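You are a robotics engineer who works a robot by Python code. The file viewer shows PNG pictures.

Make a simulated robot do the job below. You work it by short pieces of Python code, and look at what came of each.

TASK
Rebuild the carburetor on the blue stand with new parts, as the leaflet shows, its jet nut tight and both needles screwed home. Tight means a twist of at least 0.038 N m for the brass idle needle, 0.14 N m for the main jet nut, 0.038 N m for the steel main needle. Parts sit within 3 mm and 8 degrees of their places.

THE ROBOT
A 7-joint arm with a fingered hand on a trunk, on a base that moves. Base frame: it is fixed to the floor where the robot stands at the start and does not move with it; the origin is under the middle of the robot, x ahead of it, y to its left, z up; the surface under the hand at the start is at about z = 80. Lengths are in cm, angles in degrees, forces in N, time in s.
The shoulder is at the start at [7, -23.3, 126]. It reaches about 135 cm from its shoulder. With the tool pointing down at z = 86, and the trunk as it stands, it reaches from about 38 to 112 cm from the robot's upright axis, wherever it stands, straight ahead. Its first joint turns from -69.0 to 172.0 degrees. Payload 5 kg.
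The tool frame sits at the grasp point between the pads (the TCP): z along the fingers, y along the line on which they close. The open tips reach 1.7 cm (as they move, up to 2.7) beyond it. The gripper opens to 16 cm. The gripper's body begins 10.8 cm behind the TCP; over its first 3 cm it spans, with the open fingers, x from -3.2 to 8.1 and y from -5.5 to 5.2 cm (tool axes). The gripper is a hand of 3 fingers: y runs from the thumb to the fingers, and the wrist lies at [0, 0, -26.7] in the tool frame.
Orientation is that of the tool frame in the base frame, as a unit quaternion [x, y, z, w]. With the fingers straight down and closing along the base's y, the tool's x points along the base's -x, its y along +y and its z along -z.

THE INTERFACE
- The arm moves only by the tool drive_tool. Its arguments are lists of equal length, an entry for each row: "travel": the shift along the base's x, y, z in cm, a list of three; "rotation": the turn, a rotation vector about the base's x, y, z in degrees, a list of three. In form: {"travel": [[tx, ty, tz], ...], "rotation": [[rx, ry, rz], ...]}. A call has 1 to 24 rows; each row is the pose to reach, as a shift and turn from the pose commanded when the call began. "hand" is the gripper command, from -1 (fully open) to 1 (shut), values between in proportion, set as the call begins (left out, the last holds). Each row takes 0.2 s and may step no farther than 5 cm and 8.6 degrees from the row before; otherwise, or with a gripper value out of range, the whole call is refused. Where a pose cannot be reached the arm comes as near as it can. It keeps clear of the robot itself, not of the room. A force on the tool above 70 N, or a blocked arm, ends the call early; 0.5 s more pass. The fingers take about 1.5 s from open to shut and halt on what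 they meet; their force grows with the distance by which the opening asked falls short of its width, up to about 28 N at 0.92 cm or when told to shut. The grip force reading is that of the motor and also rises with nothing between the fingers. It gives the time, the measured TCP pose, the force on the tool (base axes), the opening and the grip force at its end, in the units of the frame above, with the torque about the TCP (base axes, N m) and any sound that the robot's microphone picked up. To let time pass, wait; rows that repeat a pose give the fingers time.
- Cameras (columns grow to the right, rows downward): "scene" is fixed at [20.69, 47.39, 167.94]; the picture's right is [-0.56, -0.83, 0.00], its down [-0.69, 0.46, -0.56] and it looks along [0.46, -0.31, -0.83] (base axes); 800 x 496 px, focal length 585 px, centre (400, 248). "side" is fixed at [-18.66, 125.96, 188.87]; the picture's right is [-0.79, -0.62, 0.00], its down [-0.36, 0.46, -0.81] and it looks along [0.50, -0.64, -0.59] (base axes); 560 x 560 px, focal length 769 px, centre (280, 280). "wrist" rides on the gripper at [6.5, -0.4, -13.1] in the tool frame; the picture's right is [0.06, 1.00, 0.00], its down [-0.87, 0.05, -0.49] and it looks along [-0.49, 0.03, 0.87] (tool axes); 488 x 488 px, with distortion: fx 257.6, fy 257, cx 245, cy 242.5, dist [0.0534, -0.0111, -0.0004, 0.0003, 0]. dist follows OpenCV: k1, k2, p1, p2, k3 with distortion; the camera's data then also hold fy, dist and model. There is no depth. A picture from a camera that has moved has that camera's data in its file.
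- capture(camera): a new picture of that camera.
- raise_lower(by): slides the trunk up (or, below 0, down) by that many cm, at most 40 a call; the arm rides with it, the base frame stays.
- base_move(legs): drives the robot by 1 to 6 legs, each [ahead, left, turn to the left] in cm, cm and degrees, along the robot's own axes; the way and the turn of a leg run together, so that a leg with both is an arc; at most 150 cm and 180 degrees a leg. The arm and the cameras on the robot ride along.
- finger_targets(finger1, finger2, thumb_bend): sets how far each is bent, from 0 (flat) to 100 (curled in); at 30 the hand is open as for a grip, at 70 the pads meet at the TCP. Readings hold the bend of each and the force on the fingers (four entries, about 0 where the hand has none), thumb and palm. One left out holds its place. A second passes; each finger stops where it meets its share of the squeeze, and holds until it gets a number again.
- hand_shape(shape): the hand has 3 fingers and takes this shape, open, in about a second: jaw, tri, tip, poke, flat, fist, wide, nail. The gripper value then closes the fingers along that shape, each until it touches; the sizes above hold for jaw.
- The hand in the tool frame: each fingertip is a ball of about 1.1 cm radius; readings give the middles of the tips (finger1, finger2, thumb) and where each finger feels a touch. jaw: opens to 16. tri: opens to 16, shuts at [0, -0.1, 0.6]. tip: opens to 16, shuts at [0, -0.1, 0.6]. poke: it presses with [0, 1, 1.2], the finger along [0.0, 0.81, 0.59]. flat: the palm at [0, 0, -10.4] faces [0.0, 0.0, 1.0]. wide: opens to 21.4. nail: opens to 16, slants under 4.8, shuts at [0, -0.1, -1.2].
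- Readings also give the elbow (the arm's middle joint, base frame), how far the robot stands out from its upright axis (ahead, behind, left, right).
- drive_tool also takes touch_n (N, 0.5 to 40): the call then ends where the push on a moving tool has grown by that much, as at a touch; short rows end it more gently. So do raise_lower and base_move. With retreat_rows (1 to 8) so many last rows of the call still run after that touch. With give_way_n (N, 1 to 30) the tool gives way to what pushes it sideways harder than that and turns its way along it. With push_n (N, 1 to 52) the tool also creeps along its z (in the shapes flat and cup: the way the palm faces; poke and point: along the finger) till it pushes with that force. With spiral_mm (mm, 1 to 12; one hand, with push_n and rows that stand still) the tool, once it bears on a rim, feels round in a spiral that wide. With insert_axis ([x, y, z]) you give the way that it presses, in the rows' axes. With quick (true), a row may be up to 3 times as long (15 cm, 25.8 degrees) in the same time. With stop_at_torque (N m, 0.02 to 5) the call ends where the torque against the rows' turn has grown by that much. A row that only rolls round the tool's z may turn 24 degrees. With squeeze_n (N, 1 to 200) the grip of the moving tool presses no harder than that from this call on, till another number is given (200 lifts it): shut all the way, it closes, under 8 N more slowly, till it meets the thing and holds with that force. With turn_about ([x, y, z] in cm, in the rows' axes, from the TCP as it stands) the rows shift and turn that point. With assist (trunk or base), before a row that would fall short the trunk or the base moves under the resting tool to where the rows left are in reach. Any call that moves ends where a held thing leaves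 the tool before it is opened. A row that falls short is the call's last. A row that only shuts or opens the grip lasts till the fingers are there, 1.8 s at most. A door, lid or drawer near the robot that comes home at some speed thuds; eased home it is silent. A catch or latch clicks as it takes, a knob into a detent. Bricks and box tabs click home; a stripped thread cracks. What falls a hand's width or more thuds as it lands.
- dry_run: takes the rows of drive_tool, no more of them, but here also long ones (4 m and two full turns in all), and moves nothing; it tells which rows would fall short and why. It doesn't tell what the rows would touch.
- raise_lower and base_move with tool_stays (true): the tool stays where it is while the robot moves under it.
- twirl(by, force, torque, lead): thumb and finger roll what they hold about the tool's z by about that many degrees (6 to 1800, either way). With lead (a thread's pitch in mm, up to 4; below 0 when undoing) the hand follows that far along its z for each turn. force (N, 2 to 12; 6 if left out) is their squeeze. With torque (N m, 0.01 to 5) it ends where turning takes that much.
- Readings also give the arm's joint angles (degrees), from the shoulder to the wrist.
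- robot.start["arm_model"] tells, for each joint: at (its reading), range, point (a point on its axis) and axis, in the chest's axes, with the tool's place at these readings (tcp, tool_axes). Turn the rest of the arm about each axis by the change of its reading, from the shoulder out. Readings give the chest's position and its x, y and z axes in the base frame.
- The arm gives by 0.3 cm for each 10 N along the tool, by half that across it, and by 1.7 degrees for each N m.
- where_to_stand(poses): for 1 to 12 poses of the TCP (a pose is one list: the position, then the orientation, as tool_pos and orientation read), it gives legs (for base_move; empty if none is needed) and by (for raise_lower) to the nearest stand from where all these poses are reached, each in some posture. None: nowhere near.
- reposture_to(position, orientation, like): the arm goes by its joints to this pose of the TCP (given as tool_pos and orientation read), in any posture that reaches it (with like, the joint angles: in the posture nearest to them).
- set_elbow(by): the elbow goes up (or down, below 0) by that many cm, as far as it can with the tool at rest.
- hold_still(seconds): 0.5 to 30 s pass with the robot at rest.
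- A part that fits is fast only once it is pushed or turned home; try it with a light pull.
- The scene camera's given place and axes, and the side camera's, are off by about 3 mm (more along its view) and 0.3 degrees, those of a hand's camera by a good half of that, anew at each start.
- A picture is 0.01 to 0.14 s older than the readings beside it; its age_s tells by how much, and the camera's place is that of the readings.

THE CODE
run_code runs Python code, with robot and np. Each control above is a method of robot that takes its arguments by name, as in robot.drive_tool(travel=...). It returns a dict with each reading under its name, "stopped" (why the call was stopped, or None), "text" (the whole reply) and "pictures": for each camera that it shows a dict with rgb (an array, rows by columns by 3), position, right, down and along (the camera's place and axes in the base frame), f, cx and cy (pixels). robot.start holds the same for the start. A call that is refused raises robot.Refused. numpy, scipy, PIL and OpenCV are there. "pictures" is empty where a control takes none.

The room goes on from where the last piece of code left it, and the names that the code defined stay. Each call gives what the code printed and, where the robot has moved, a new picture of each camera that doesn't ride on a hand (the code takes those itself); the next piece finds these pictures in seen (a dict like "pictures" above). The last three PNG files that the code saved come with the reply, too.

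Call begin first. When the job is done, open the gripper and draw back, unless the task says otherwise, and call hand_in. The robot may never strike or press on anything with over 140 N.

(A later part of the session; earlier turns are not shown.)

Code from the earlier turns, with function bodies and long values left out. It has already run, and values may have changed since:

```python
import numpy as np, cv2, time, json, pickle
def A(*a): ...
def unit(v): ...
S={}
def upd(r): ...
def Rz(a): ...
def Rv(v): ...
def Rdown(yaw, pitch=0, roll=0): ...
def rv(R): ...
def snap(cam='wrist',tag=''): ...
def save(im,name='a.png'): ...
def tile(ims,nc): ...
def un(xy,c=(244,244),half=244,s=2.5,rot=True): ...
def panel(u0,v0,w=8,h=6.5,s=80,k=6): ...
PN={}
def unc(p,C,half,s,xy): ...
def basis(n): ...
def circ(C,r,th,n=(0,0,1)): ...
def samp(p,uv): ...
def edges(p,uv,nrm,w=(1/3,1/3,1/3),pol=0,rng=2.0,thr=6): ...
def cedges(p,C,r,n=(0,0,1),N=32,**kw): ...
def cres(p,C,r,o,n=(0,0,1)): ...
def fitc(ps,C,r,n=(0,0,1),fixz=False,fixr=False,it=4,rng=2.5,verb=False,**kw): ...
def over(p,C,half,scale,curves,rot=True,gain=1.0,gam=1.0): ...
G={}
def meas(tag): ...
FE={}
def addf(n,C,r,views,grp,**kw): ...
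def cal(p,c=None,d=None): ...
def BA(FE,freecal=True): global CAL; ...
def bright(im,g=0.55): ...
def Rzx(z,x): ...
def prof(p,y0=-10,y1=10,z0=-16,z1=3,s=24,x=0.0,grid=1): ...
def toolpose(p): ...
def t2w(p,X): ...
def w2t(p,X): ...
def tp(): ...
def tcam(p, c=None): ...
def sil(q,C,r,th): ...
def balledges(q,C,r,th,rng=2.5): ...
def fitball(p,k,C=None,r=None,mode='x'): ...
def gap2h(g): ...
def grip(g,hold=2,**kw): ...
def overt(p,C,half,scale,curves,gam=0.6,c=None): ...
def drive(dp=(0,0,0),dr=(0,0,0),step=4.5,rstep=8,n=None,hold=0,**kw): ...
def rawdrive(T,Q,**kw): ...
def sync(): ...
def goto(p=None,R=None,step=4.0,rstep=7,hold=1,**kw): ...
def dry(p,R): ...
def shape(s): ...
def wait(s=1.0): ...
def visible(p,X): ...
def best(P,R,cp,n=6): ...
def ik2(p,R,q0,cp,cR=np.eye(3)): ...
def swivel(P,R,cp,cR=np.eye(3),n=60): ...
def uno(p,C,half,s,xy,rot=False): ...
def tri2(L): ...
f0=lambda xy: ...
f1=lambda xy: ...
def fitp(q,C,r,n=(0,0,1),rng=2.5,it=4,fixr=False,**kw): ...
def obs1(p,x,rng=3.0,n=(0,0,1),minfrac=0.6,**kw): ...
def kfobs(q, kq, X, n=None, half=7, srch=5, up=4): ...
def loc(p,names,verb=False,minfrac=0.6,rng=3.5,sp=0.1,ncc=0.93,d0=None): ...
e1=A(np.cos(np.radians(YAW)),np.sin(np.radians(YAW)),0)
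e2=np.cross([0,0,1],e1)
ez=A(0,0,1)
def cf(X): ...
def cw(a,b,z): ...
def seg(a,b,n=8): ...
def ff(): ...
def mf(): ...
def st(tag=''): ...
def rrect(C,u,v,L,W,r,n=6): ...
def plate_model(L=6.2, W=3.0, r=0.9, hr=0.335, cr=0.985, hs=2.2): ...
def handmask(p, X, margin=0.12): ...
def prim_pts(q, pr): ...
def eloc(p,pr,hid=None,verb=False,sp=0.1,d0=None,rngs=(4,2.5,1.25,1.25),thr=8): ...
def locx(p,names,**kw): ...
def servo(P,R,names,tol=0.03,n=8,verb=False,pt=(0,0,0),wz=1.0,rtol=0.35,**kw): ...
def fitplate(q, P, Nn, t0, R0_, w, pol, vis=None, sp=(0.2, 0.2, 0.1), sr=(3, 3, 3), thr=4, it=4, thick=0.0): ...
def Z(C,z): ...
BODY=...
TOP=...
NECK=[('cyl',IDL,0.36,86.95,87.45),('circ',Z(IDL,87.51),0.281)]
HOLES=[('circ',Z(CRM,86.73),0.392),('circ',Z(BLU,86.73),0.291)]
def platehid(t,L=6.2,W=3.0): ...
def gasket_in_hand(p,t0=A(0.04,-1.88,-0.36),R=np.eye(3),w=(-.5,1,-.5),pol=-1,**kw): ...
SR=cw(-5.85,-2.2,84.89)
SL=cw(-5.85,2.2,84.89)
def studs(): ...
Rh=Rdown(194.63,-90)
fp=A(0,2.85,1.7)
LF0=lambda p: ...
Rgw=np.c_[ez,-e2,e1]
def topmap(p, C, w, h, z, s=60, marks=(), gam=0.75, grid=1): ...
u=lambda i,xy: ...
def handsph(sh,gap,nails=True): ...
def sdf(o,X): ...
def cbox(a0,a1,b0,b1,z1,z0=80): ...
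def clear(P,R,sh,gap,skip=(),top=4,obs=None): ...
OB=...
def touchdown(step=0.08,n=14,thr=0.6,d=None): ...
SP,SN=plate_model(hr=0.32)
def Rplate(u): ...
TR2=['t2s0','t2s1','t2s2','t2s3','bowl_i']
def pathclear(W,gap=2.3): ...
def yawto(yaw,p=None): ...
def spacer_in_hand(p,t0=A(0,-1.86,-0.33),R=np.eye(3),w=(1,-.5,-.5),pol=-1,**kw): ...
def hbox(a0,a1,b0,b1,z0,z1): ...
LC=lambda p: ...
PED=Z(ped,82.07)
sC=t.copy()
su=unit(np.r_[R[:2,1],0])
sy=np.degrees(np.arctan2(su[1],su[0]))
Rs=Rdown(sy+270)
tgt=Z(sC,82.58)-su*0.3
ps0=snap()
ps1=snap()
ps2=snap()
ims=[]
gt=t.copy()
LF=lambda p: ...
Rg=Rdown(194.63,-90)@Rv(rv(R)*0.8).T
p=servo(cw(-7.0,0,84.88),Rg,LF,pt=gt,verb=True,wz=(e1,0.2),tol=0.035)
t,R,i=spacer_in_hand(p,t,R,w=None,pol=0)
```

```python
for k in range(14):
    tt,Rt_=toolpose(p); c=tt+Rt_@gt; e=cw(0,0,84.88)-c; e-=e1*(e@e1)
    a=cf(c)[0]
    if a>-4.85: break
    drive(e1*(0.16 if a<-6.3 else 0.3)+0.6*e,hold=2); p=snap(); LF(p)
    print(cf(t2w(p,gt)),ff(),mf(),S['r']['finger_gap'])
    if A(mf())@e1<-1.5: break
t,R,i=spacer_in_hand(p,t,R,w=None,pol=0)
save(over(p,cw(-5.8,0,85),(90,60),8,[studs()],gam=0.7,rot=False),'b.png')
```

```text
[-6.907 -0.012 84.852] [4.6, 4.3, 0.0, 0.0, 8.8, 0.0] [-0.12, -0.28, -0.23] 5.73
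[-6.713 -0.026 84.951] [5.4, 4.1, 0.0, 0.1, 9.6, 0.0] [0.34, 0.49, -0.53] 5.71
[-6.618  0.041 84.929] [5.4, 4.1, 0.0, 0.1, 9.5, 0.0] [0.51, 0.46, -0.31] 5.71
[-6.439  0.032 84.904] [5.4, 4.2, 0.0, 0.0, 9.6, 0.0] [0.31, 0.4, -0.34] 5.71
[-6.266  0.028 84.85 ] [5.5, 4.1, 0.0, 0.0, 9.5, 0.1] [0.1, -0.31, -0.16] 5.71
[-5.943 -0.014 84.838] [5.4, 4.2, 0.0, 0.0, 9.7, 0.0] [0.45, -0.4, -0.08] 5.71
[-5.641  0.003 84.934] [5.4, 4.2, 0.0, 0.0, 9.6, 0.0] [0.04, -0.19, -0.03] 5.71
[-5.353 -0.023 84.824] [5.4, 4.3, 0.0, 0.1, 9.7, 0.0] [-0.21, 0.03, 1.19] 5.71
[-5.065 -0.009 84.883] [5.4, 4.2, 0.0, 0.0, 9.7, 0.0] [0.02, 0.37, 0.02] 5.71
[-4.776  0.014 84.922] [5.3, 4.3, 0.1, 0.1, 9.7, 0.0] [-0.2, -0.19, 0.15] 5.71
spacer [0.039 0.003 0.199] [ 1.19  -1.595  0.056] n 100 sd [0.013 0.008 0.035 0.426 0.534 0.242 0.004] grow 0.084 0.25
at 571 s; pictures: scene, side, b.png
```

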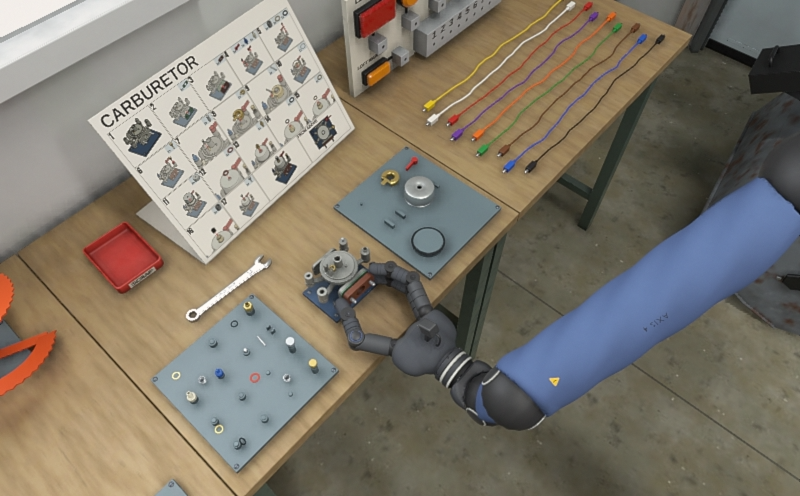

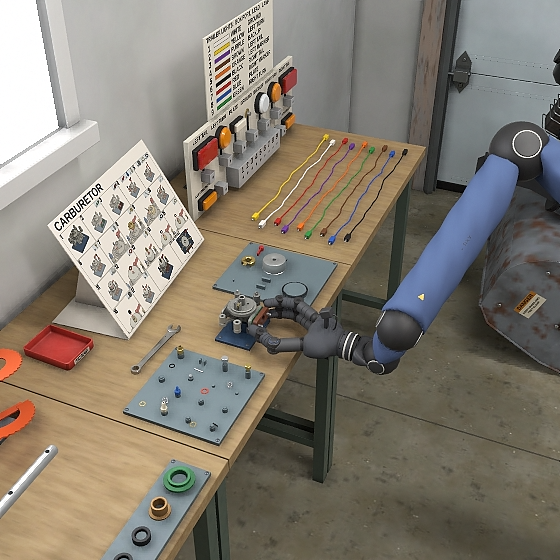

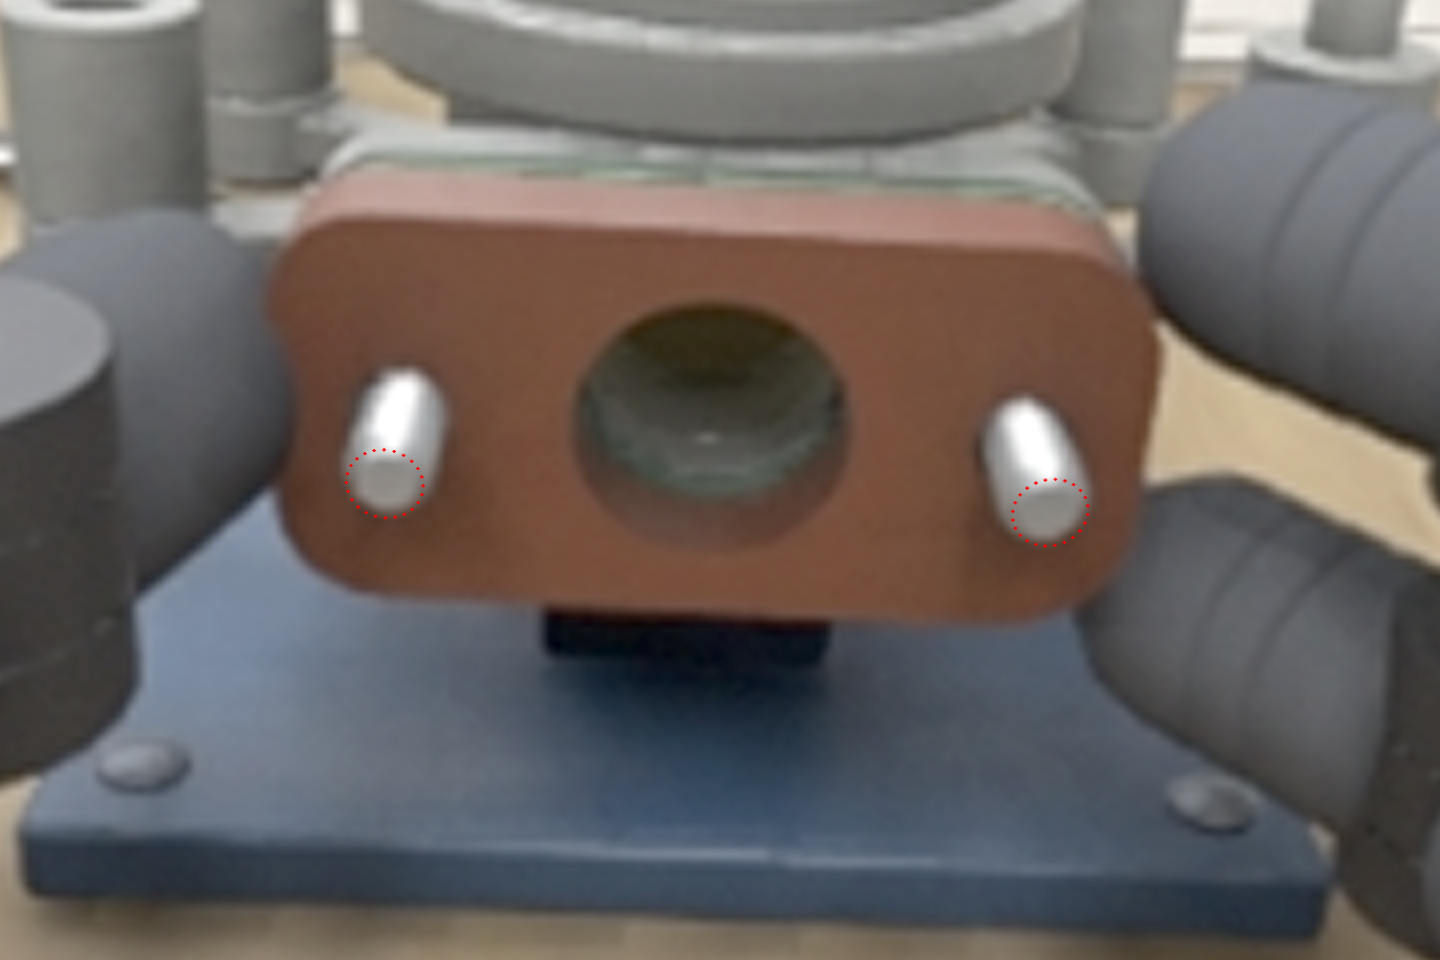

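```python
grip(7.0,hold=3); st(); drive(-e1*3.6,step=1); grip(3.5,hold=3)
goto(cw(-6.6,0,84.84)-Rh@fp,Rh,step=2)
p=servo(cw(-5.6,0,84.84),Rh,LF0,pt=fp,wz=(e1,0.2),tol=0.06,n=3)
for d in [0.5,0.25,0.15,0.15,0.1,0.1,0.1,0.1]:
    drive(e1*d,n=2,hold=2); p=snap(); LF0(p); print(cf(t2w(p,fp)),ff(),mf(),S['r'].get('touch'))
    if A(mf())@e1<-5.0: break
drive(-e1*0.5,n=2); drive(-e1*3.0,step=2); goto(cw(-8.5,0,87),Rdown(194.63,-80)); grip(12,hold=3)
p=snap(); LF0(p)
t,R,i=fitplate(cal(p),SP,SN,cw(-4.33,0,84.82),Rgw,(1,-.5,-.5),-1,thick=0.8); print(cf(t),rv(R@Rgw.T),i['n'],i['sd'])
goto(cw(-6,0,94),Rdown(194.63,-35)); p2=snap(); LC(p2)
save(tile([over(p,cw(-4,0,85),(60,45),6,[i['X']],gam=0.7,rot=False),over(p2,cw(-4,0,86),(45,34),8,[],gam=0.7,rot=False)],2),'b.png')
```

```text
z 84.95 gap 6.98 gf 0.0 ff [0.1, 0.0, 0.1, 0.0, 0.0, 0.0] F [-0.08, 0.24, -0.22] T [-0.01, 0.0, 0.02] tips [[1.43, 4.43, 0.56], [-1.56, 4.52, 0.6], [0.04, -4.67, 0.53]]  
servo end [ 0.024 -0.043  0.015] [-0.213  0.22   0.171] it 3 n 24
[-5.081  0.033 84.874] [0.0, 0.0, 0.0, 0.0, 0.1, 0.0] [-0.06, 0.44, 0.3] None
[-4.842  0.025 84.859] [0.2, 0.0, 0.0, 0.0, 0.0, 0.0] [0.25, 0.18, 0.2] None
[-4.71   0.096 84.802] [0.0, 0.1, 0.0, 0.1, 0.0, 0.1] [0.09, 0.02, -0.09] None
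[-4.571  0.071 84.783] [0.1, 0.0, 0.0, 0.0, 0.0, 0.0] [-1.97, -1.2, 0.48] None
[-4.449 -0.004 84.804] [0.1, 0.0, 0.0, 0.0, 0.0, 0.1] [-4.62, -2.46, 0.8] None
[-4.322  0.073 84.754] [-0.307  1.418  0.027] 111 [0.032 0.009 0.02  0.303 0.393 0.417 0.004]
at 591 s; pictures: scene, side, b.png
```

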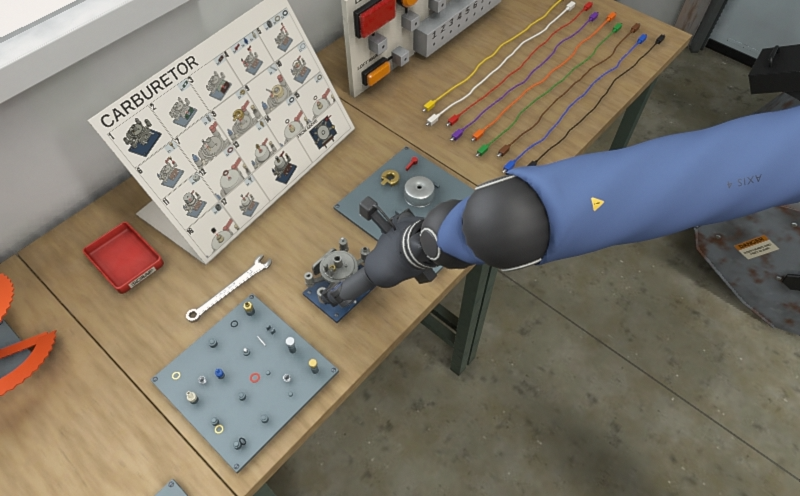

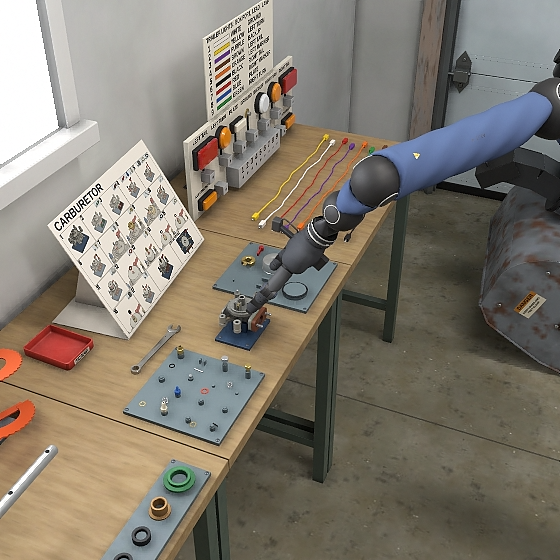

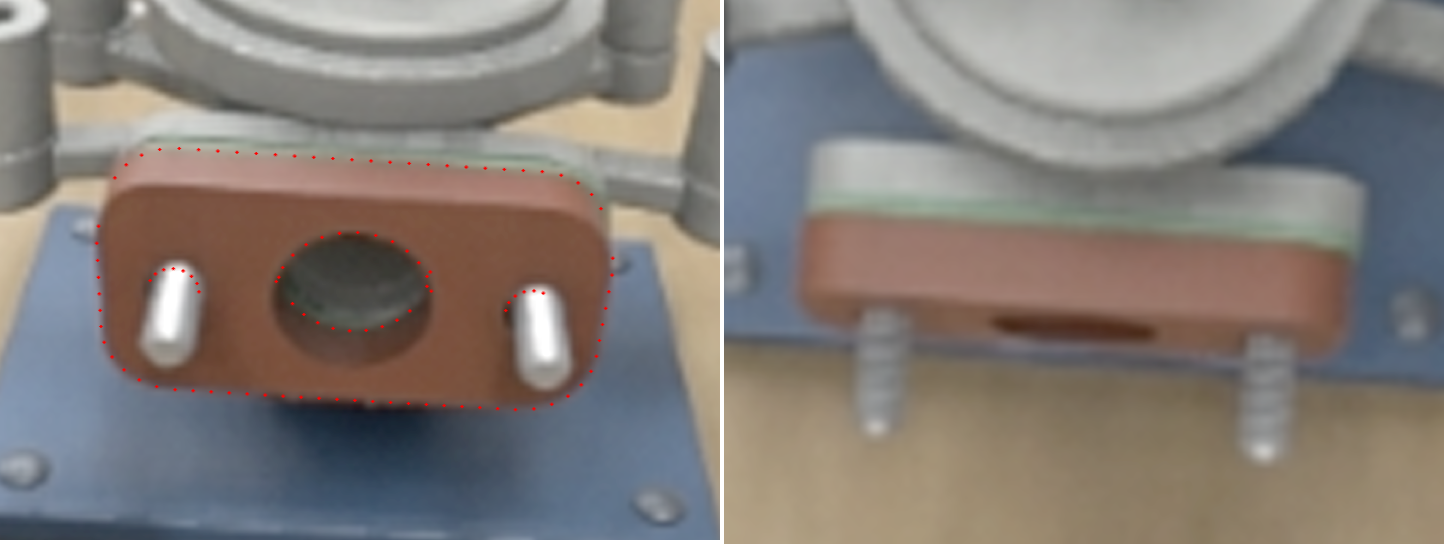

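```python
OB['flange']=hbox(-4.35,-2.7,-3.2,3.2,83.3,86.45)
goto((64,22,102),Rdown(194.63)); 
r=upd(robot.raise_lower(by=22,tool_stays=True)); print(r['stopped'],r['tool_pos'],r['joint angles'])
r=upd(robot.base_move(legs=[[27,26,0]],tool_stays=True)); print(r['robot x, y, heading'],r['stopped'],r['tool_pos'],r['joint angles']); sync()
shape('jaw'); grip(12)
HUB=G['hub'].copy(); LV=[]
TR2=['t2s0','t2s1','t2s2','t2s3','bowl_i']
for P,yaw,pit in [(cw(9,-27,88),104,0),(cw(9,-27,87),30,-10),(cw(9,-27,87),0,25),(cw(10,-25,87),104,25)]:
    if pit>0: yawto(yaw,P+ez*3)
    elif not LV: yawto(yaw,P+ez*8)
    goto(P,Rdown(yaw,pit)); p=snap(); loc(p,TR2,verb=True); LV.append(p)
goto(cw(8,-25,94),Rdown(104))
save(tile([over(p,cw(9.3,-26,81.5),(90,60),4,[],gam=0.7) for p in LV],2),'a.png')
```

```text
SHORT by [ 0.19 -0.77  1.78] [-2.057  7.017 -0.104] [126.4, -20.7, -133.0, 37.6, -78.1, 59.3, -140.5]
None [63.72, 22.6, 100.11] [114.1, -11.2, -120.0, 56.6, -68.1, 32.5, -124.8]
[-1.97, 24.88, -0.3] None [63.74, 22.15, 100.21] [122.4, 24.9, -110.8, 120.2, -68.2, 14.7, -100.8]
loc [ 0.064  0.029  0.006 -0.03   0.02  -0.023] sd [0.022 0.017 0.021] t2s0:0.20 t2s1:0.11 bowl_i:0.35
loc [ 0.099  0.125  0.039  0.001  0.004 -0.096] sd [0.021 0.02  0.018] t2s1:0.11 bowl_i:0.09
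loc [ 0.081 -0.002 -0.018 -0.055  0.019  0.023] sd [0.01  0.01  0.023] t2s0:0.06 t2s1:0.79 bowl_i:0.04
loc [ 0.065  0.068  0.061 -0.027  0.027  0.029] sd [0.017 0.01  0.022] t2s0:0.25 t2s1:0.03 bowl_i:1.08
at 626 s; pictures: scene, side, a.png
```

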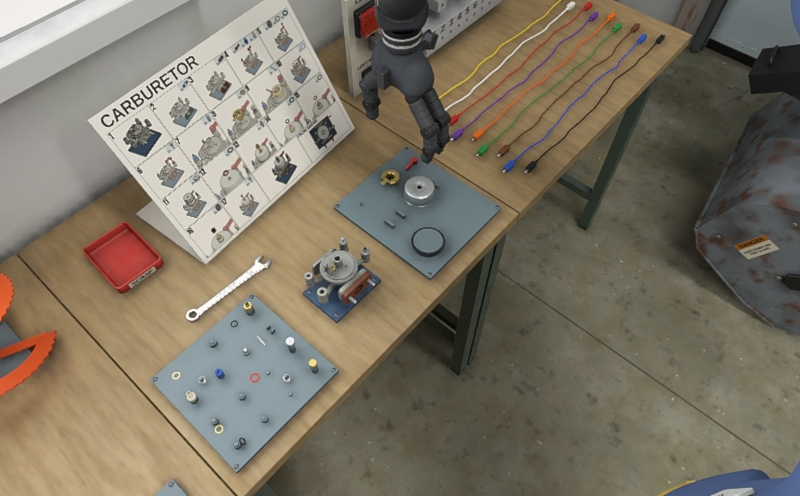

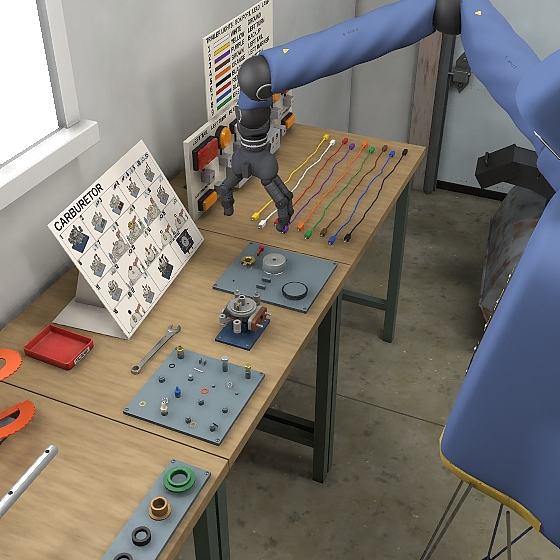

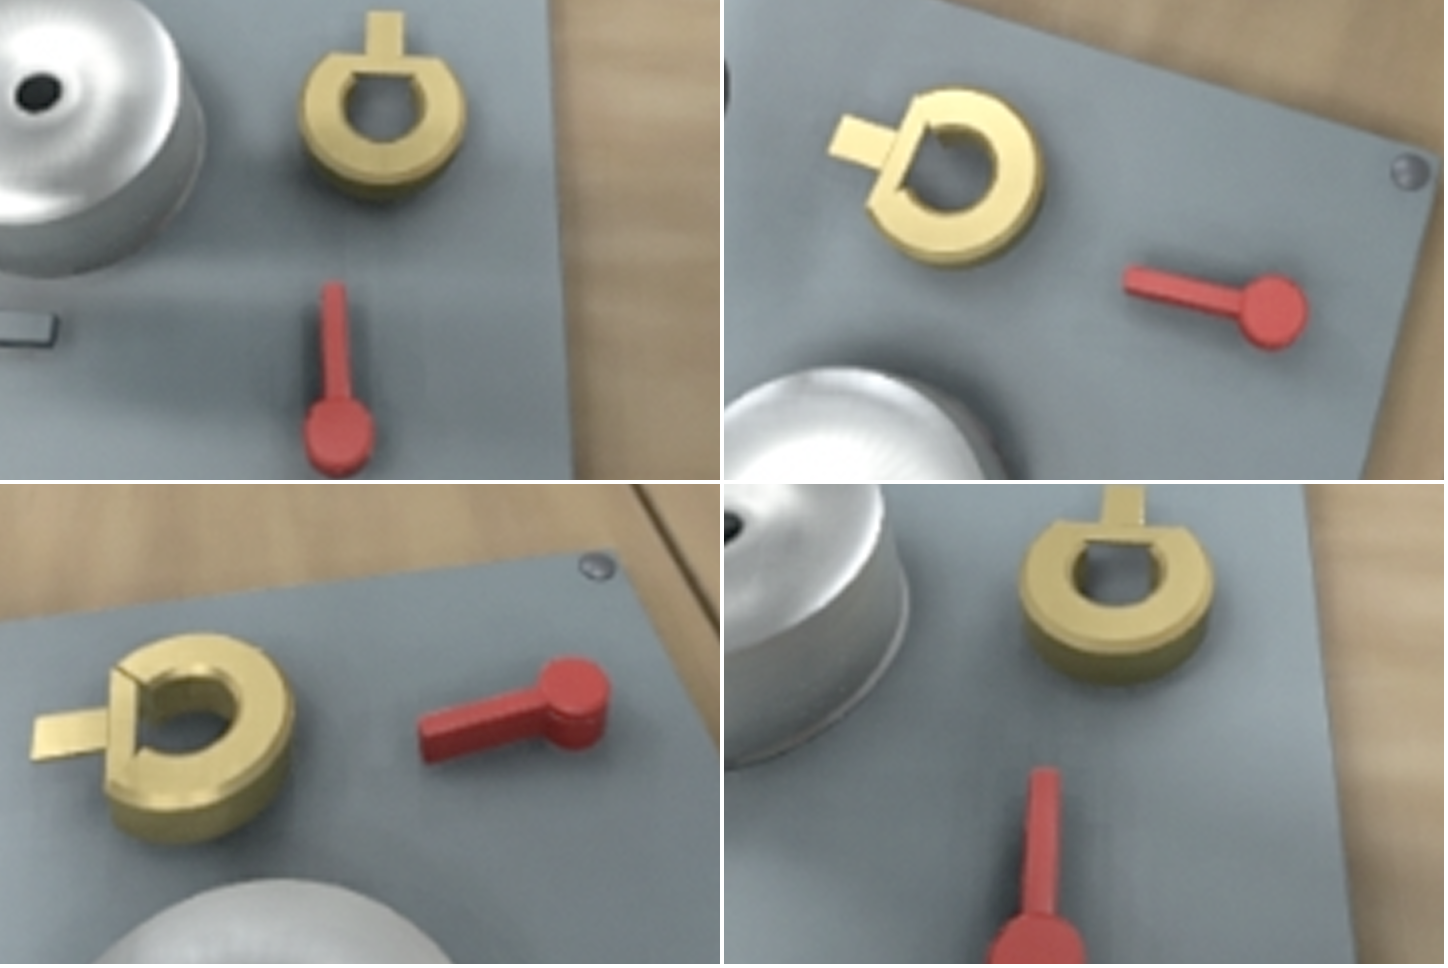

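```python
import glob
fs=sorted(glob.glob('lib*.py'),key=lambda s:(len(s),s))
import inspect
s=''
for f in fs[3:7]:
    s+='##### '+f+'\n'+open(f).read()
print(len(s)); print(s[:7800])
```

```text
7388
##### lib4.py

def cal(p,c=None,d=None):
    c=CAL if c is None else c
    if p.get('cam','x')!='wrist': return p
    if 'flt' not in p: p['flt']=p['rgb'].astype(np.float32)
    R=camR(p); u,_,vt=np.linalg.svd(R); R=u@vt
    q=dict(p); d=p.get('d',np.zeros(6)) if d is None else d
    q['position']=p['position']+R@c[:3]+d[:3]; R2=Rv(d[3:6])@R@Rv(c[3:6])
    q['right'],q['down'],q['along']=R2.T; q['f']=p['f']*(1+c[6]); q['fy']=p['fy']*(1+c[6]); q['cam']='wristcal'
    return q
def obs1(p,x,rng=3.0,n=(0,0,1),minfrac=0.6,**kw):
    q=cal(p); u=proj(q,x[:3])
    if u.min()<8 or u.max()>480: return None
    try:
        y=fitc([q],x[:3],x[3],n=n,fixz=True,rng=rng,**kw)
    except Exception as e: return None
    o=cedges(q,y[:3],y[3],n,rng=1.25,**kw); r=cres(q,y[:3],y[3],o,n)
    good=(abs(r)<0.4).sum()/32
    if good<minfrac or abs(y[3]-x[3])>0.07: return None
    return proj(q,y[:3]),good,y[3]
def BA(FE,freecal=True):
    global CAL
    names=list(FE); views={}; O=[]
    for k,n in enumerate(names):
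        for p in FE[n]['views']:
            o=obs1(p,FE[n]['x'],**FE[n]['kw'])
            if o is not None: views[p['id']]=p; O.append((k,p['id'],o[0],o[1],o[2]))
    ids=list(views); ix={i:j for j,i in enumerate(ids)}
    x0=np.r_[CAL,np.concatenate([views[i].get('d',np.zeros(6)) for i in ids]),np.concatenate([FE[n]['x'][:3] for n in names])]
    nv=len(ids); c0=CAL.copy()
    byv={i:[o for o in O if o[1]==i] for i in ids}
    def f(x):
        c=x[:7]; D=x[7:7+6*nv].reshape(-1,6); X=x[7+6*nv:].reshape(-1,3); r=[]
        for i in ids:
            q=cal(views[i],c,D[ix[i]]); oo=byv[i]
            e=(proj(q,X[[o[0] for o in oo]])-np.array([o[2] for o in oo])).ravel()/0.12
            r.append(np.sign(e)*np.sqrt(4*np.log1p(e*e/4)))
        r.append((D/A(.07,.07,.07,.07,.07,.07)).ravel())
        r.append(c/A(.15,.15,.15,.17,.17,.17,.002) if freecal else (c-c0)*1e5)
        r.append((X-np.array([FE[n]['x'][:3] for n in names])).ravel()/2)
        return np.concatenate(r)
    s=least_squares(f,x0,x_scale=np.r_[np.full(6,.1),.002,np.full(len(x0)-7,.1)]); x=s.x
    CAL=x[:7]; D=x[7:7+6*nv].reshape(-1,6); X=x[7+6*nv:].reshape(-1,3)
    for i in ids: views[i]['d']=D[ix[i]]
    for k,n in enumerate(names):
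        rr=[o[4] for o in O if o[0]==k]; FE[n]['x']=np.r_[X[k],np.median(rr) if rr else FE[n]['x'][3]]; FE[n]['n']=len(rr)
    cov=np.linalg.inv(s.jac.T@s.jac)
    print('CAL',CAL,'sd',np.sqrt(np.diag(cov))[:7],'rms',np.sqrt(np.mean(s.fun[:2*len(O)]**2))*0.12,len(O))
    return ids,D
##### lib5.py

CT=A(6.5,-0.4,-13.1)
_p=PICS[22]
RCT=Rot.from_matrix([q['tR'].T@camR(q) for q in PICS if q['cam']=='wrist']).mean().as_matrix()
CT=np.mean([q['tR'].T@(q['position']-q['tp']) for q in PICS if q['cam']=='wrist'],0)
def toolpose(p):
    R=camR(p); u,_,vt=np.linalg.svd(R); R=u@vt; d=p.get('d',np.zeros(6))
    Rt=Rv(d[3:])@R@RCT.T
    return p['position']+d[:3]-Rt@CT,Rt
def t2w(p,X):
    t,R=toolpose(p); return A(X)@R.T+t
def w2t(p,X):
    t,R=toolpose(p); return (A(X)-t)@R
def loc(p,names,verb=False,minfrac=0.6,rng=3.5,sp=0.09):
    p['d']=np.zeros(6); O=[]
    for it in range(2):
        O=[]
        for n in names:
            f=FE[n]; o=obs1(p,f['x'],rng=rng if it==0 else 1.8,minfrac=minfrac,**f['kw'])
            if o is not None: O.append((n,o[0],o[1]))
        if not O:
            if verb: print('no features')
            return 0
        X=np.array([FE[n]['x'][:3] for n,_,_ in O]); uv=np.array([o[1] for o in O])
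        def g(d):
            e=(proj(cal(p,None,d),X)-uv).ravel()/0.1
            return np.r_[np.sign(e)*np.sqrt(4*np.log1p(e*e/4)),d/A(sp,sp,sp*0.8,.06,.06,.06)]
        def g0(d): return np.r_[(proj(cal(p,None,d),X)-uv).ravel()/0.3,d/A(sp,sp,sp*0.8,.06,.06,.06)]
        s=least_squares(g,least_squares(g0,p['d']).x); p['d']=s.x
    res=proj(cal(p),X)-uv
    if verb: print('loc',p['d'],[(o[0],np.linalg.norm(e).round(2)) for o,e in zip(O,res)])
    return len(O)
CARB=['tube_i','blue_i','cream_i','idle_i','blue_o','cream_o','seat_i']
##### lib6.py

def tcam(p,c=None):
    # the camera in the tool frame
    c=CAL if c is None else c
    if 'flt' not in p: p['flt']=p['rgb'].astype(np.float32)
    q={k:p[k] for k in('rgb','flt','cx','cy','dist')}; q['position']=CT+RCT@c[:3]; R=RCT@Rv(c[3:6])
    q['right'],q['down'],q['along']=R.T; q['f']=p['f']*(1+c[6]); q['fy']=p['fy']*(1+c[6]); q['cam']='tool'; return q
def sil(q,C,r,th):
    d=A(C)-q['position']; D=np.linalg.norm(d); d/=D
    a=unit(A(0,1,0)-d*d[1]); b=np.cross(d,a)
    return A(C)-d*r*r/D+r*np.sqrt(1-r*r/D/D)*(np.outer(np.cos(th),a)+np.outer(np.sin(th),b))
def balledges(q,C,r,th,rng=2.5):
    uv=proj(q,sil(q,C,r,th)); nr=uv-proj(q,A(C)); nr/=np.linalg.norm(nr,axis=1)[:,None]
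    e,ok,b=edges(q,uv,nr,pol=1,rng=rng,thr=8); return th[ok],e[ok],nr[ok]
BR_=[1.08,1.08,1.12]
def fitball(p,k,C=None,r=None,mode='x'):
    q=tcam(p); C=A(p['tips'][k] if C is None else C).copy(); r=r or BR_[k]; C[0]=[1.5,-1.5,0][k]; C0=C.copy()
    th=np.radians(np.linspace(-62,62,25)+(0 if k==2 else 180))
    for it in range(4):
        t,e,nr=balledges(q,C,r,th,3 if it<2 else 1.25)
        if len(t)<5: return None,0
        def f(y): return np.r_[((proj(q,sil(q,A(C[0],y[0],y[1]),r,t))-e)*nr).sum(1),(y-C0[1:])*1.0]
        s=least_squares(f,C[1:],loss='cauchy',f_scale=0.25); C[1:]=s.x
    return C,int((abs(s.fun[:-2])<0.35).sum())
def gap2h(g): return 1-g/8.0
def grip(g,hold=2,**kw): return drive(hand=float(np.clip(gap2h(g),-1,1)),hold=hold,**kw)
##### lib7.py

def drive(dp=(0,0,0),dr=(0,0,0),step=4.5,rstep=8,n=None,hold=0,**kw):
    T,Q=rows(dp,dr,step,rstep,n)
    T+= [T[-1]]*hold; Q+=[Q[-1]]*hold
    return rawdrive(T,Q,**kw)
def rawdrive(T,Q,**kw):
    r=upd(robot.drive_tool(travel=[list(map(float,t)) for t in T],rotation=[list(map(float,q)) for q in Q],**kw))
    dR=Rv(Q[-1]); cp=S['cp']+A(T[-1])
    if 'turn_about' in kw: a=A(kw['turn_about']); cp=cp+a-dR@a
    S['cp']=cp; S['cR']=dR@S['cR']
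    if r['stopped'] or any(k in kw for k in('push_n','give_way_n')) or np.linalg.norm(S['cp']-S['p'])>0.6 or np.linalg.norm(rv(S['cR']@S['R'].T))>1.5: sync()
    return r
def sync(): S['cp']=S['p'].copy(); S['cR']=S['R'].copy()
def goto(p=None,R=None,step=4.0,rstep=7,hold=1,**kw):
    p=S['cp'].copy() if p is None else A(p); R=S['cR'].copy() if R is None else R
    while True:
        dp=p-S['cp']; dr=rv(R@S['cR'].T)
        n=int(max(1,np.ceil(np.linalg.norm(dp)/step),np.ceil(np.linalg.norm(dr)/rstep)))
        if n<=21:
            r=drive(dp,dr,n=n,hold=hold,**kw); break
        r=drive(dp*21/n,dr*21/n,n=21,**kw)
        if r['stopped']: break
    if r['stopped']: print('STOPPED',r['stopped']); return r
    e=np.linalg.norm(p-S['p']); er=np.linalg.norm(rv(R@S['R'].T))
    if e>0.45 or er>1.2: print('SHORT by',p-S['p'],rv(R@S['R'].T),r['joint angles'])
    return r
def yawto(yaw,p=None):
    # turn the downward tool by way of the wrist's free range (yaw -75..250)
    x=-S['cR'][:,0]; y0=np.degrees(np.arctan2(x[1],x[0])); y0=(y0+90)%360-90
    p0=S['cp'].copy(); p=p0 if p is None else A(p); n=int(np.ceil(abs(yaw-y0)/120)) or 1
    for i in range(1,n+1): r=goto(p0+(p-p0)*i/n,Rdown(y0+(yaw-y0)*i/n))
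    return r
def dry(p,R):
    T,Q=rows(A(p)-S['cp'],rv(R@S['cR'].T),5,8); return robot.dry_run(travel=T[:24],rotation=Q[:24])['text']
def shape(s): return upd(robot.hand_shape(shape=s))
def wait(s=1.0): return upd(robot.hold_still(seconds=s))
at 626 s; pictures: none, as the robot has not moved
```

```python
s=''
for f in fs[7:10]:
    s+='##### '+f+'\n'+open(f).read()
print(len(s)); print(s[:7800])
```

```text
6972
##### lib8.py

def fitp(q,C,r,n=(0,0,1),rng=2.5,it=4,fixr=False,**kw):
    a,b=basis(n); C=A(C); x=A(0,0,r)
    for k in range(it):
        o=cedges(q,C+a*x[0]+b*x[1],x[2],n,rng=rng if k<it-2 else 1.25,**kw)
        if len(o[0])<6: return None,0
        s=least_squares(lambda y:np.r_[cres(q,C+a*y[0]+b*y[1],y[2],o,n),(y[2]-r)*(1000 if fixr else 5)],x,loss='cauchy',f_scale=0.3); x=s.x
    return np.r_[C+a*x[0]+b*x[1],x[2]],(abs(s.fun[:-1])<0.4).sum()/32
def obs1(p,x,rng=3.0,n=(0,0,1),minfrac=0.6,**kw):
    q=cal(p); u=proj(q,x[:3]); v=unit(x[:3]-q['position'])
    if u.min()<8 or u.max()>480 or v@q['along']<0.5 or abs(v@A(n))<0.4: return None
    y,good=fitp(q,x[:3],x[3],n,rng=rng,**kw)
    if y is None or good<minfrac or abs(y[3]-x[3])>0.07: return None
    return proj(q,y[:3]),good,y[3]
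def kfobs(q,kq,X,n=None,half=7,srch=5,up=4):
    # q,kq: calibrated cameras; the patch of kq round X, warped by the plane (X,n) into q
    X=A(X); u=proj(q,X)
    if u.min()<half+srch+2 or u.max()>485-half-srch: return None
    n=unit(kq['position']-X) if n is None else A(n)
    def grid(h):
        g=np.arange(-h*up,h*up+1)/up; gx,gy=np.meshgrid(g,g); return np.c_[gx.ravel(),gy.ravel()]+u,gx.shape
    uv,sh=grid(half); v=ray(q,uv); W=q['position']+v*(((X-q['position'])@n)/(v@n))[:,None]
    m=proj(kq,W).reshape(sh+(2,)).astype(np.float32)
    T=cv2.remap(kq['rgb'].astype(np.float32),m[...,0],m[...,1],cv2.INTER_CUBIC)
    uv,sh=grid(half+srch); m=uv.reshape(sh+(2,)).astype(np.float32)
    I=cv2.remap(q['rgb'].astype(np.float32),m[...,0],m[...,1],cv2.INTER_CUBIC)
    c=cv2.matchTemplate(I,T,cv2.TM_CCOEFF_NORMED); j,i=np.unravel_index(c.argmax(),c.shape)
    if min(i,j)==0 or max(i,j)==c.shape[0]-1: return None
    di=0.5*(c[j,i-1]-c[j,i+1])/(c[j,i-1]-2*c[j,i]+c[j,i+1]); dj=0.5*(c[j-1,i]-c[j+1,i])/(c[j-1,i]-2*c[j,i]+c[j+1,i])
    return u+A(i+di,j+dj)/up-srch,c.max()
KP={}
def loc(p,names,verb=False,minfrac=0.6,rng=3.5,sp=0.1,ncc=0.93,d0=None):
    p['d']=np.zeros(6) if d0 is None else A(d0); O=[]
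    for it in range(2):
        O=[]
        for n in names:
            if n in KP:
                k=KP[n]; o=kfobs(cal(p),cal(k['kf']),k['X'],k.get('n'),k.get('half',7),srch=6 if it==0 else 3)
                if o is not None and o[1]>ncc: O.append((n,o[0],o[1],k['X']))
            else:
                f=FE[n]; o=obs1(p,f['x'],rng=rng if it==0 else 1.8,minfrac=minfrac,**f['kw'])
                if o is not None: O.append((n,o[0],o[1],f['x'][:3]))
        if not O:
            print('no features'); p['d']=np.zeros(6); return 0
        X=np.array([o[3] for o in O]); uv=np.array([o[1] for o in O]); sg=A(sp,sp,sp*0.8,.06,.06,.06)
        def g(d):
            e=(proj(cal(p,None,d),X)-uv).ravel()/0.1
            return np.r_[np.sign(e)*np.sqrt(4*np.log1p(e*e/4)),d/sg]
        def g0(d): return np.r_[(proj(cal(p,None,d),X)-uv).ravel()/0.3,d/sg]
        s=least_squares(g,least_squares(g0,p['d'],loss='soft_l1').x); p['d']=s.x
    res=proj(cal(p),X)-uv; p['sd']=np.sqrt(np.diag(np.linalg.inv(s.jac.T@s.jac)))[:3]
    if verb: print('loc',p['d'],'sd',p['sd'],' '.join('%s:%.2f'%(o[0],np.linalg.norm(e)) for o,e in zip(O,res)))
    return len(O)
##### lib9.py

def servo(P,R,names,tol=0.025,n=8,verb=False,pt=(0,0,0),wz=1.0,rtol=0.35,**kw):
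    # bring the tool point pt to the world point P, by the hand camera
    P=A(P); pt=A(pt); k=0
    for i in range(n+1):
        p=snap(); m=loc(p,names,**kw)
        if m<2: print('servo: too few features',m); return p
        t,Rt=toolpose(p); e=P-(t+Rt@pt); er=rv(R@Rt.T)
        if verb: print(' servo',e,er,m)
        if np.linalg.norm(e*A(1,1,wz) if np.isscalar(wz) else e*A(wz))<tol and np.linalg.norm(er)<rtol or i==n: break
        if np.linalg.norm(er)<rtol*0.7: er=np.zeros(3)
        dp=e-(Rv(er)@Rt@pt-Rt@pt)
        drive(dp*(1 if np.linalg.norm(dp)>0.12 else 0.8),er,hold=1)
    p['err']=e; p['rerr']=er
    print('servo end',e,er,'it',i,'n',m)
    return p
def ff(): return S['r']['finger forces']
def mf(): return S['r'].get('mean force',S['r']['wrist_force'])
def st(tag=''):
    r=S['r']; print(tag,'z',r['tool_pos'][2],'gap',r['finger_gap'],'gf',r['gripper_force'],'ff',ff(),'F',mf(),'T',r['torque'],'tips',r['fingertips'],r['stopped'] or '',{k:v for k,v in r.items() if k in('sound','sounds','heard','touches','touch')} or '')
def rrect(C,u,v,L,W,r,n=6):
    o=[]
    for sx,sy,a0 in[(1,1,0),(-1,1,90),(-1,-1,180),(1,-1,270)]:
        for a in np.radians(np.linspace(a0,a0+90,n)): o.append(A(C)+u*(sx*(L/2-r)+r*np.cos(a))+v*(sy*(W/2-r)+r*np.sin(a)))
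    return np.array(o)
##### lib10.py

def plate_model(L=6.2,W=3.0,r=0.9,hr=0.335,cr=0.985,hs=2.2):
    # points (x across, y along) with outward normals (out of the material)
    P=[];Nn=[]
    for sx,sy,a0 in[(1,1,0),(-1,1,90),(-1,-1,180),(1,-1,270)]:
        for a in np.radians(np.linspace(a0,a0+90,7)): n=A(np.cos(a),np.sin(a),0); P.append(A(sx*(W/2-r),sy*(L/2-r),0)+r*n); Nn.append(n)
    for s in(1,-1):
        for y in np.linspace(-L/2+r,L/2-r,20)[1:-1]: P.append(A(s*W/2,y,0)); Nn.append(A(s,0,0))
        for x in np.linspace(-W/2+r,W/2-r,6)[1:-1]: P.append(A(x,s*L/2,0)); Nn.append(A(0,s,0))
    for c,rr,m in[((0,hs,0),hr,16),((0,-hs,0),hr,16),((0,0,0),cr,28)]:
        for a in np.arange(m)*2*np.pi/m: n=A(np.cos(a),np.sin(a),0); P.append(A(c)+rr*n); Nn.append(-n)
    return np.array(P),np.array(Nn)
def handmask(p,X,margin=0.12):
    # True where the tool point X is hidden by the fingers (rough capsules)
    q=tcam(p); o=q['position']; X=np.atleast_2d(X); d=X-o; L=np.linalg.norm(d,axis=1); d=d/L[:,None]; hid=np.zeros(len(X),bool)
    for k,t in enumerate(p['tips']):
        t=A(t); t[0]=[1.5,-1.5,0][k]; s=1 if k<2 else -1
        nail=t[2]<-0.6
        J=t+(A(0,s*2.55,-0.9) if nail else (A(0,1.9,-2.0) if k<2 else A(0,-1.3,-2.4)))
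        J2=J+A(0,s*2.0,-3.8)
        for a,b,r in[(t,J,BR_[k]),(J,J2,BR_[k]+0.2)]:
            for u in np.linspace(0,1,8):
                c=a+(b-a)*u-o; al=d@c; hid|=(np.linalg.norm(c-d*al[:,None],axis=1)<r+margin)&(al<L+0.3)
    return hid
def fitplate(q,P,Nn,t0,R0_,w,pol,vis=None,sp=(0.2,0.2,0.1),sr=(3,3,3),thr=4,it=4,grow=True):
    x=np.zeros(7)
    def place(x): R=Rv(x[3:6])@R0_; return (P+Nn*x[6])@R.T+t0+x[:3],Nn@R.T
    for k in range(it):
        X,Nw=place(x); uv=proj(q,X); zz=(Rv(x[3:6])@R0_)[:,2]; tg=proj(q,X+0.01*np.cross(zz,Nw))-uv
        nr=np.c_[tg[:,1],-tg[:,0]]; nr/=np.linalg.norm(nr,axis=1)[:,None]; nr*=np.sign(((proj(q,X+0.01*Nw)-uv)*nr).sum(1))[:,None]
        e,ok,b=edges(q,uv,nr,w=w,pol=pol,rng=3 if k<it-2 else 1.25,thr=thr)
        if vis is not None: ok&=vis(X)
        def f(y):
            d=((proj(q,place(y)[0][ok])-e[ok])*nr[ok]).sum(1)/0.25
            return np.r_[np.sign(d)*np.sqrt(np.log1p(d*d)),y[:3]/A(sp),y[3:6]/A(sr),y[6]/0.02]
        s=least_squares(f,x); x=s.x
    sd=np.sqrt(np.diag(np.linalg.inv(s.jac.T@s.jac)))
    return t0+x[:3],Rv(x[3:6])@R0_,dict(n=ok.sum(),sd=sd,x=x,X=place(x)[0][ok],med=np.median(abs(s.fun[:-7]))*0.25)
at 626 s; pictures: none, as the robot has not moved
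```

```python
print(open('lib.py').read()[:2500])
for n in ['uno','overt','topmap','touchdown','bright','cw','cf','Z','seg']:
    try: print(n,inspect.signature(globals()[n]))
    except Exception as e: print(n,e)
print(OB.keys()); print({k:np.round(v['x'],3).tolist() for k,v in FE.items()})
print(type(PN), [ (k,PN[k].shape) for k in (PN if isinstance(PN,dict) else range(len(PN))) if PN[k] is not None][:3])
save(tile([PN[k] for k in range(4,18)],5),'a.png')
save(tile([over(p,cw(9.3,-26,82),75,4,[]) for p in LV],2),'b.png')
```

```text
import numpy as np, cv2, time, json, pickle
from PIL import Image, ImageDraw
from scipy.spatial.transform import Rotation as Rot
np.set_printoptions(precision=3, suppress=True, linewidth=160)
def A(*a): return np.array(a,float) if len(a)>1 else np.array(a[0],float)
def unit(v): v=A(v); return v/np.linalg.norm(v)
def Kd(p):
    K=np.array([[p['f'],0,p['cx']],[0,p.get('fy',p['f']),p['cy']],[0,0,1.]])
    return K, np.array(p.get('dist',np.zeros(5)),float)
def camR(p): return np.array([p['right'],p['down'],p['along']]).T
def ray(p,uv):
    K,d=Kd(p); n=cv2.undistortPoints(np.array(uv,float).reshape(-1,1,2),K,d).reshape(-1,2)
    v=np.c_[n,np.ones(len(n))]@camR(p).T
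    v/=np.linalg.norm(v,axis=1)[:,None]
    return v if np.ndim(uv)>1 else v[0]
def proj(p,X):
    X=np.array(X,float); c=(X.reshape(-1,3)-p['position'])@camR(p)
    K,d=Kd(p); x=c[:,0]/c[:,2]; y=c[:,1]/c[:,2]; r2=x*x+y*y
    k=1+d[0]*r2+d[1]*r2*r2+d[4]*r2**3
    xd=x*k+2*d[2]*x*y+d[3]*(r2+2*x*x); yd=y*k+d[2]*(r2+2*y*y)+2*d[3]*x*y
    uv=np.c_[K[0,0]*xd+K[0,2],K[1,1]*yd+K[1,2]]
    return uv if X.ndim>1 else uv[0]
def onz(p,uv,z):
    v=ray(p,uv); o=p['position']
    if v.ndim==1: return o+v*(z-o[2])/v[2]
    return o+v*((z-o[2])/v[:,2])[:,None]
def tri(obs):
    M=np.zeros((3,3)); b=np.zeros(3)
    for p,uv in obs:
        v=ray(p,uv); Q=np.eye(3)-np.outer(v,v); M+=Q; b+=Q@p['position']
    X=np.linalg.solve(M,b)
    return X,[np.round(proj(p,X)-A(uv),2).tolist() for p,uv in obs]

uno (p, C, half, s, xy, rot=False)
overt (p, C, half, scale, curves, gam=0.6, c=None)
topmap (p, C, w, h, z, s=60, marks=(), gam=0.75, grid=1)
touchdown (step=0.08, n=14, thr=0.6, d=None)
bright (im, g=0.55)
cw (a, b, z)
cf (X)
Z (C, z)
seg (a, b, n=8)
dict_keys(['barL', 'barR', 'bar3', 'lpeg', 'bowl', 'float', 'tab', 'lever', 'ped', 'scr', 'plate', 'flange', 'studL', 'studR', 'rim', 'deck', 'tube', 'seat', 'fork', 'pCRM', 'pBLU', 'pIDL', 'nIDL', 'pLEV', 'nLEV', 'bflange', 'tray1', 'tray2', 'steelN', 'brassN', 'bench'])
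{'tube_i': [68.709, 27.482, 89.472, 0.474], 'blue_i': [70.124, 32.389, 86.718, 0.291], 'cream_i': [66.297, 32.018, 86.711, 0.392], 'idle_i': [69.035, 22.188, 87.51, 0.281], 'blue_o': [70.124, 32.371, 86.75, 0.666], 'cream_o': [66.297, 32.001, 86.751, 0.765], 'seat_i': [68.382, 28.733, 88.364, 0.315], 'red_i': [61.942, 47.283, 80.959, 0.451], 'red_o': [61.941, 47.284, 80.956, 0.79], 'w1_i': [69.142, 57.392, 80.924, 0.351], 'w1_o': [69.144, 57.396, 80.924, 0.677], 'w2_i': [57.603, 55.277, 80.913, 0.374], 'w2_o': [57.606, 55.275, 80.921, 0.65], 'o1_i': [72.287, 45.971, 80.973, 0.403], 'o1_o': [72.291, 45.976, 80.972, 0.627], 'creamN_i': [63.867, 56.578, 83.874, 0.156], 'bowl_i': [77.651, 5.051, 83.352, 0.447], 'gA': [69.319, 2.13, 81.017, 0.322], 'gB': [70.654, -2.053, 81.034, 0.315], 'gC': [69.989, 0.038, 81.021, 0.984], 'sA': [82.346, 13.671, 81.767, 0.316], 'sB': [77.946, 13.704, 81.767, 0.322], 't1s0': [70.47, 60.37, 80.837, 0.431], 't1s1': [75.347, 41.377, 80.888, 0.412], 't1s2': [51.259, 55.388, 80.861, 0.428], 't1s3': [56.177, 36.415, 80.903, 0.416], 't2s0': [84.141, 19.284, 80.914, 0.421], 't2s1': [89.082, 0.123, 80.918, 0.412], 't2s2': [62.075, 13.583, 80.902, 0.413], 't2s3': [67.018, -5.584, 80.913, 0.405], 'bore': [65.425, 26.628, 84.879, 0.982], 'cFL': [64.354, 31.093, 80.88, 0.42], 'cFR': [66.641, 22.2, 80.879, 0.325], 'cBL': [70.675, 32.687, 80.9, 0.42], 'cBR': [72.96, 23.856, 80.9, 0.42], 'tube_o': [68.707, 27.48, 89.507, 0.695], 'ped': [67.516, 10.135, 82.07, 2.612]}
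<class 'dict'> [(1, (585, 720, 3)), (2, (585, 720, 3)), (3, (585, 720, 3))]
at 626 s; pictures: b.png
```

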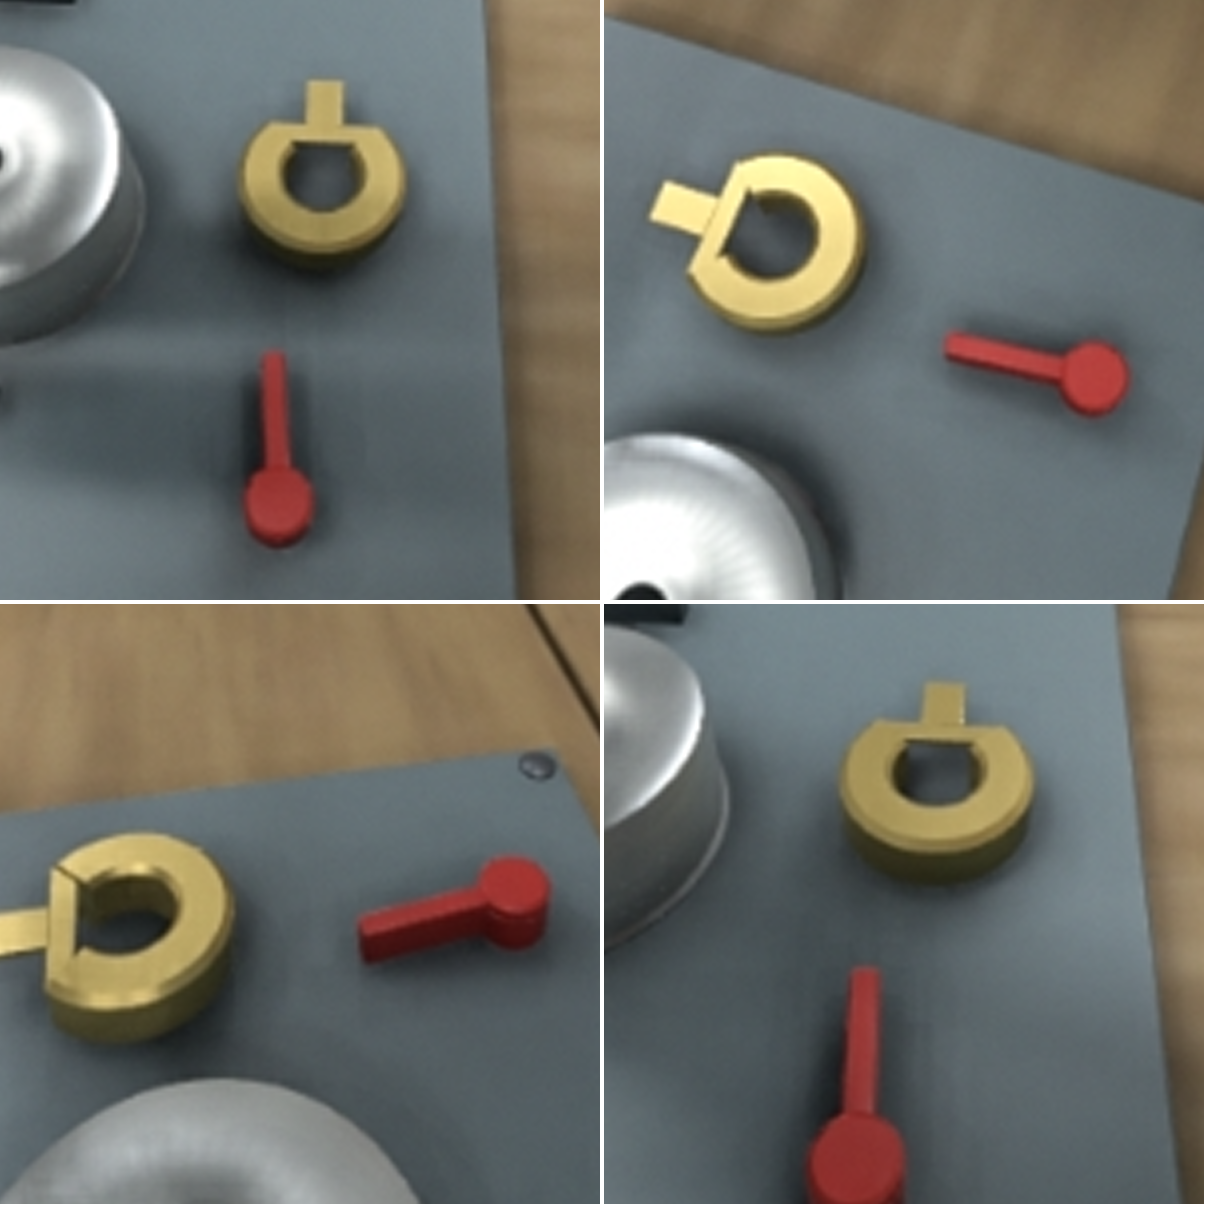

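```python
save(tile([cv2.resize(PN[k],None,fx=0.8,fy=0.8,interpolation=cv2.INTER_AREA) for k in range(4,10)],2),'a.png')
save(tile([over(p,cw(9.0,-28.6,81.6),36,8,[]) for p in LV],2),'b.png')
for p in LV: print(cf(cal(p)['position']),p.get('d'))
```

```text
[  9.523 -33.293 100.962] [ 0.064  0.029  0.006 -0.03   0.02  -0.023]
[  5.363 -28.336 100.729] [ 0.099  0.125  0.039  0.001  0.004 -0.096]
[ -1.824 -24.399  95.974] [ 0.081 -0.002 -0.018 -0.055  0.019  0.023]
[ 10.479 -36.007  96.103] [ 0.065  0.068  0.061 -0.027  0.027  0.029]
at 626 s; pictures: a.png, b.png
```

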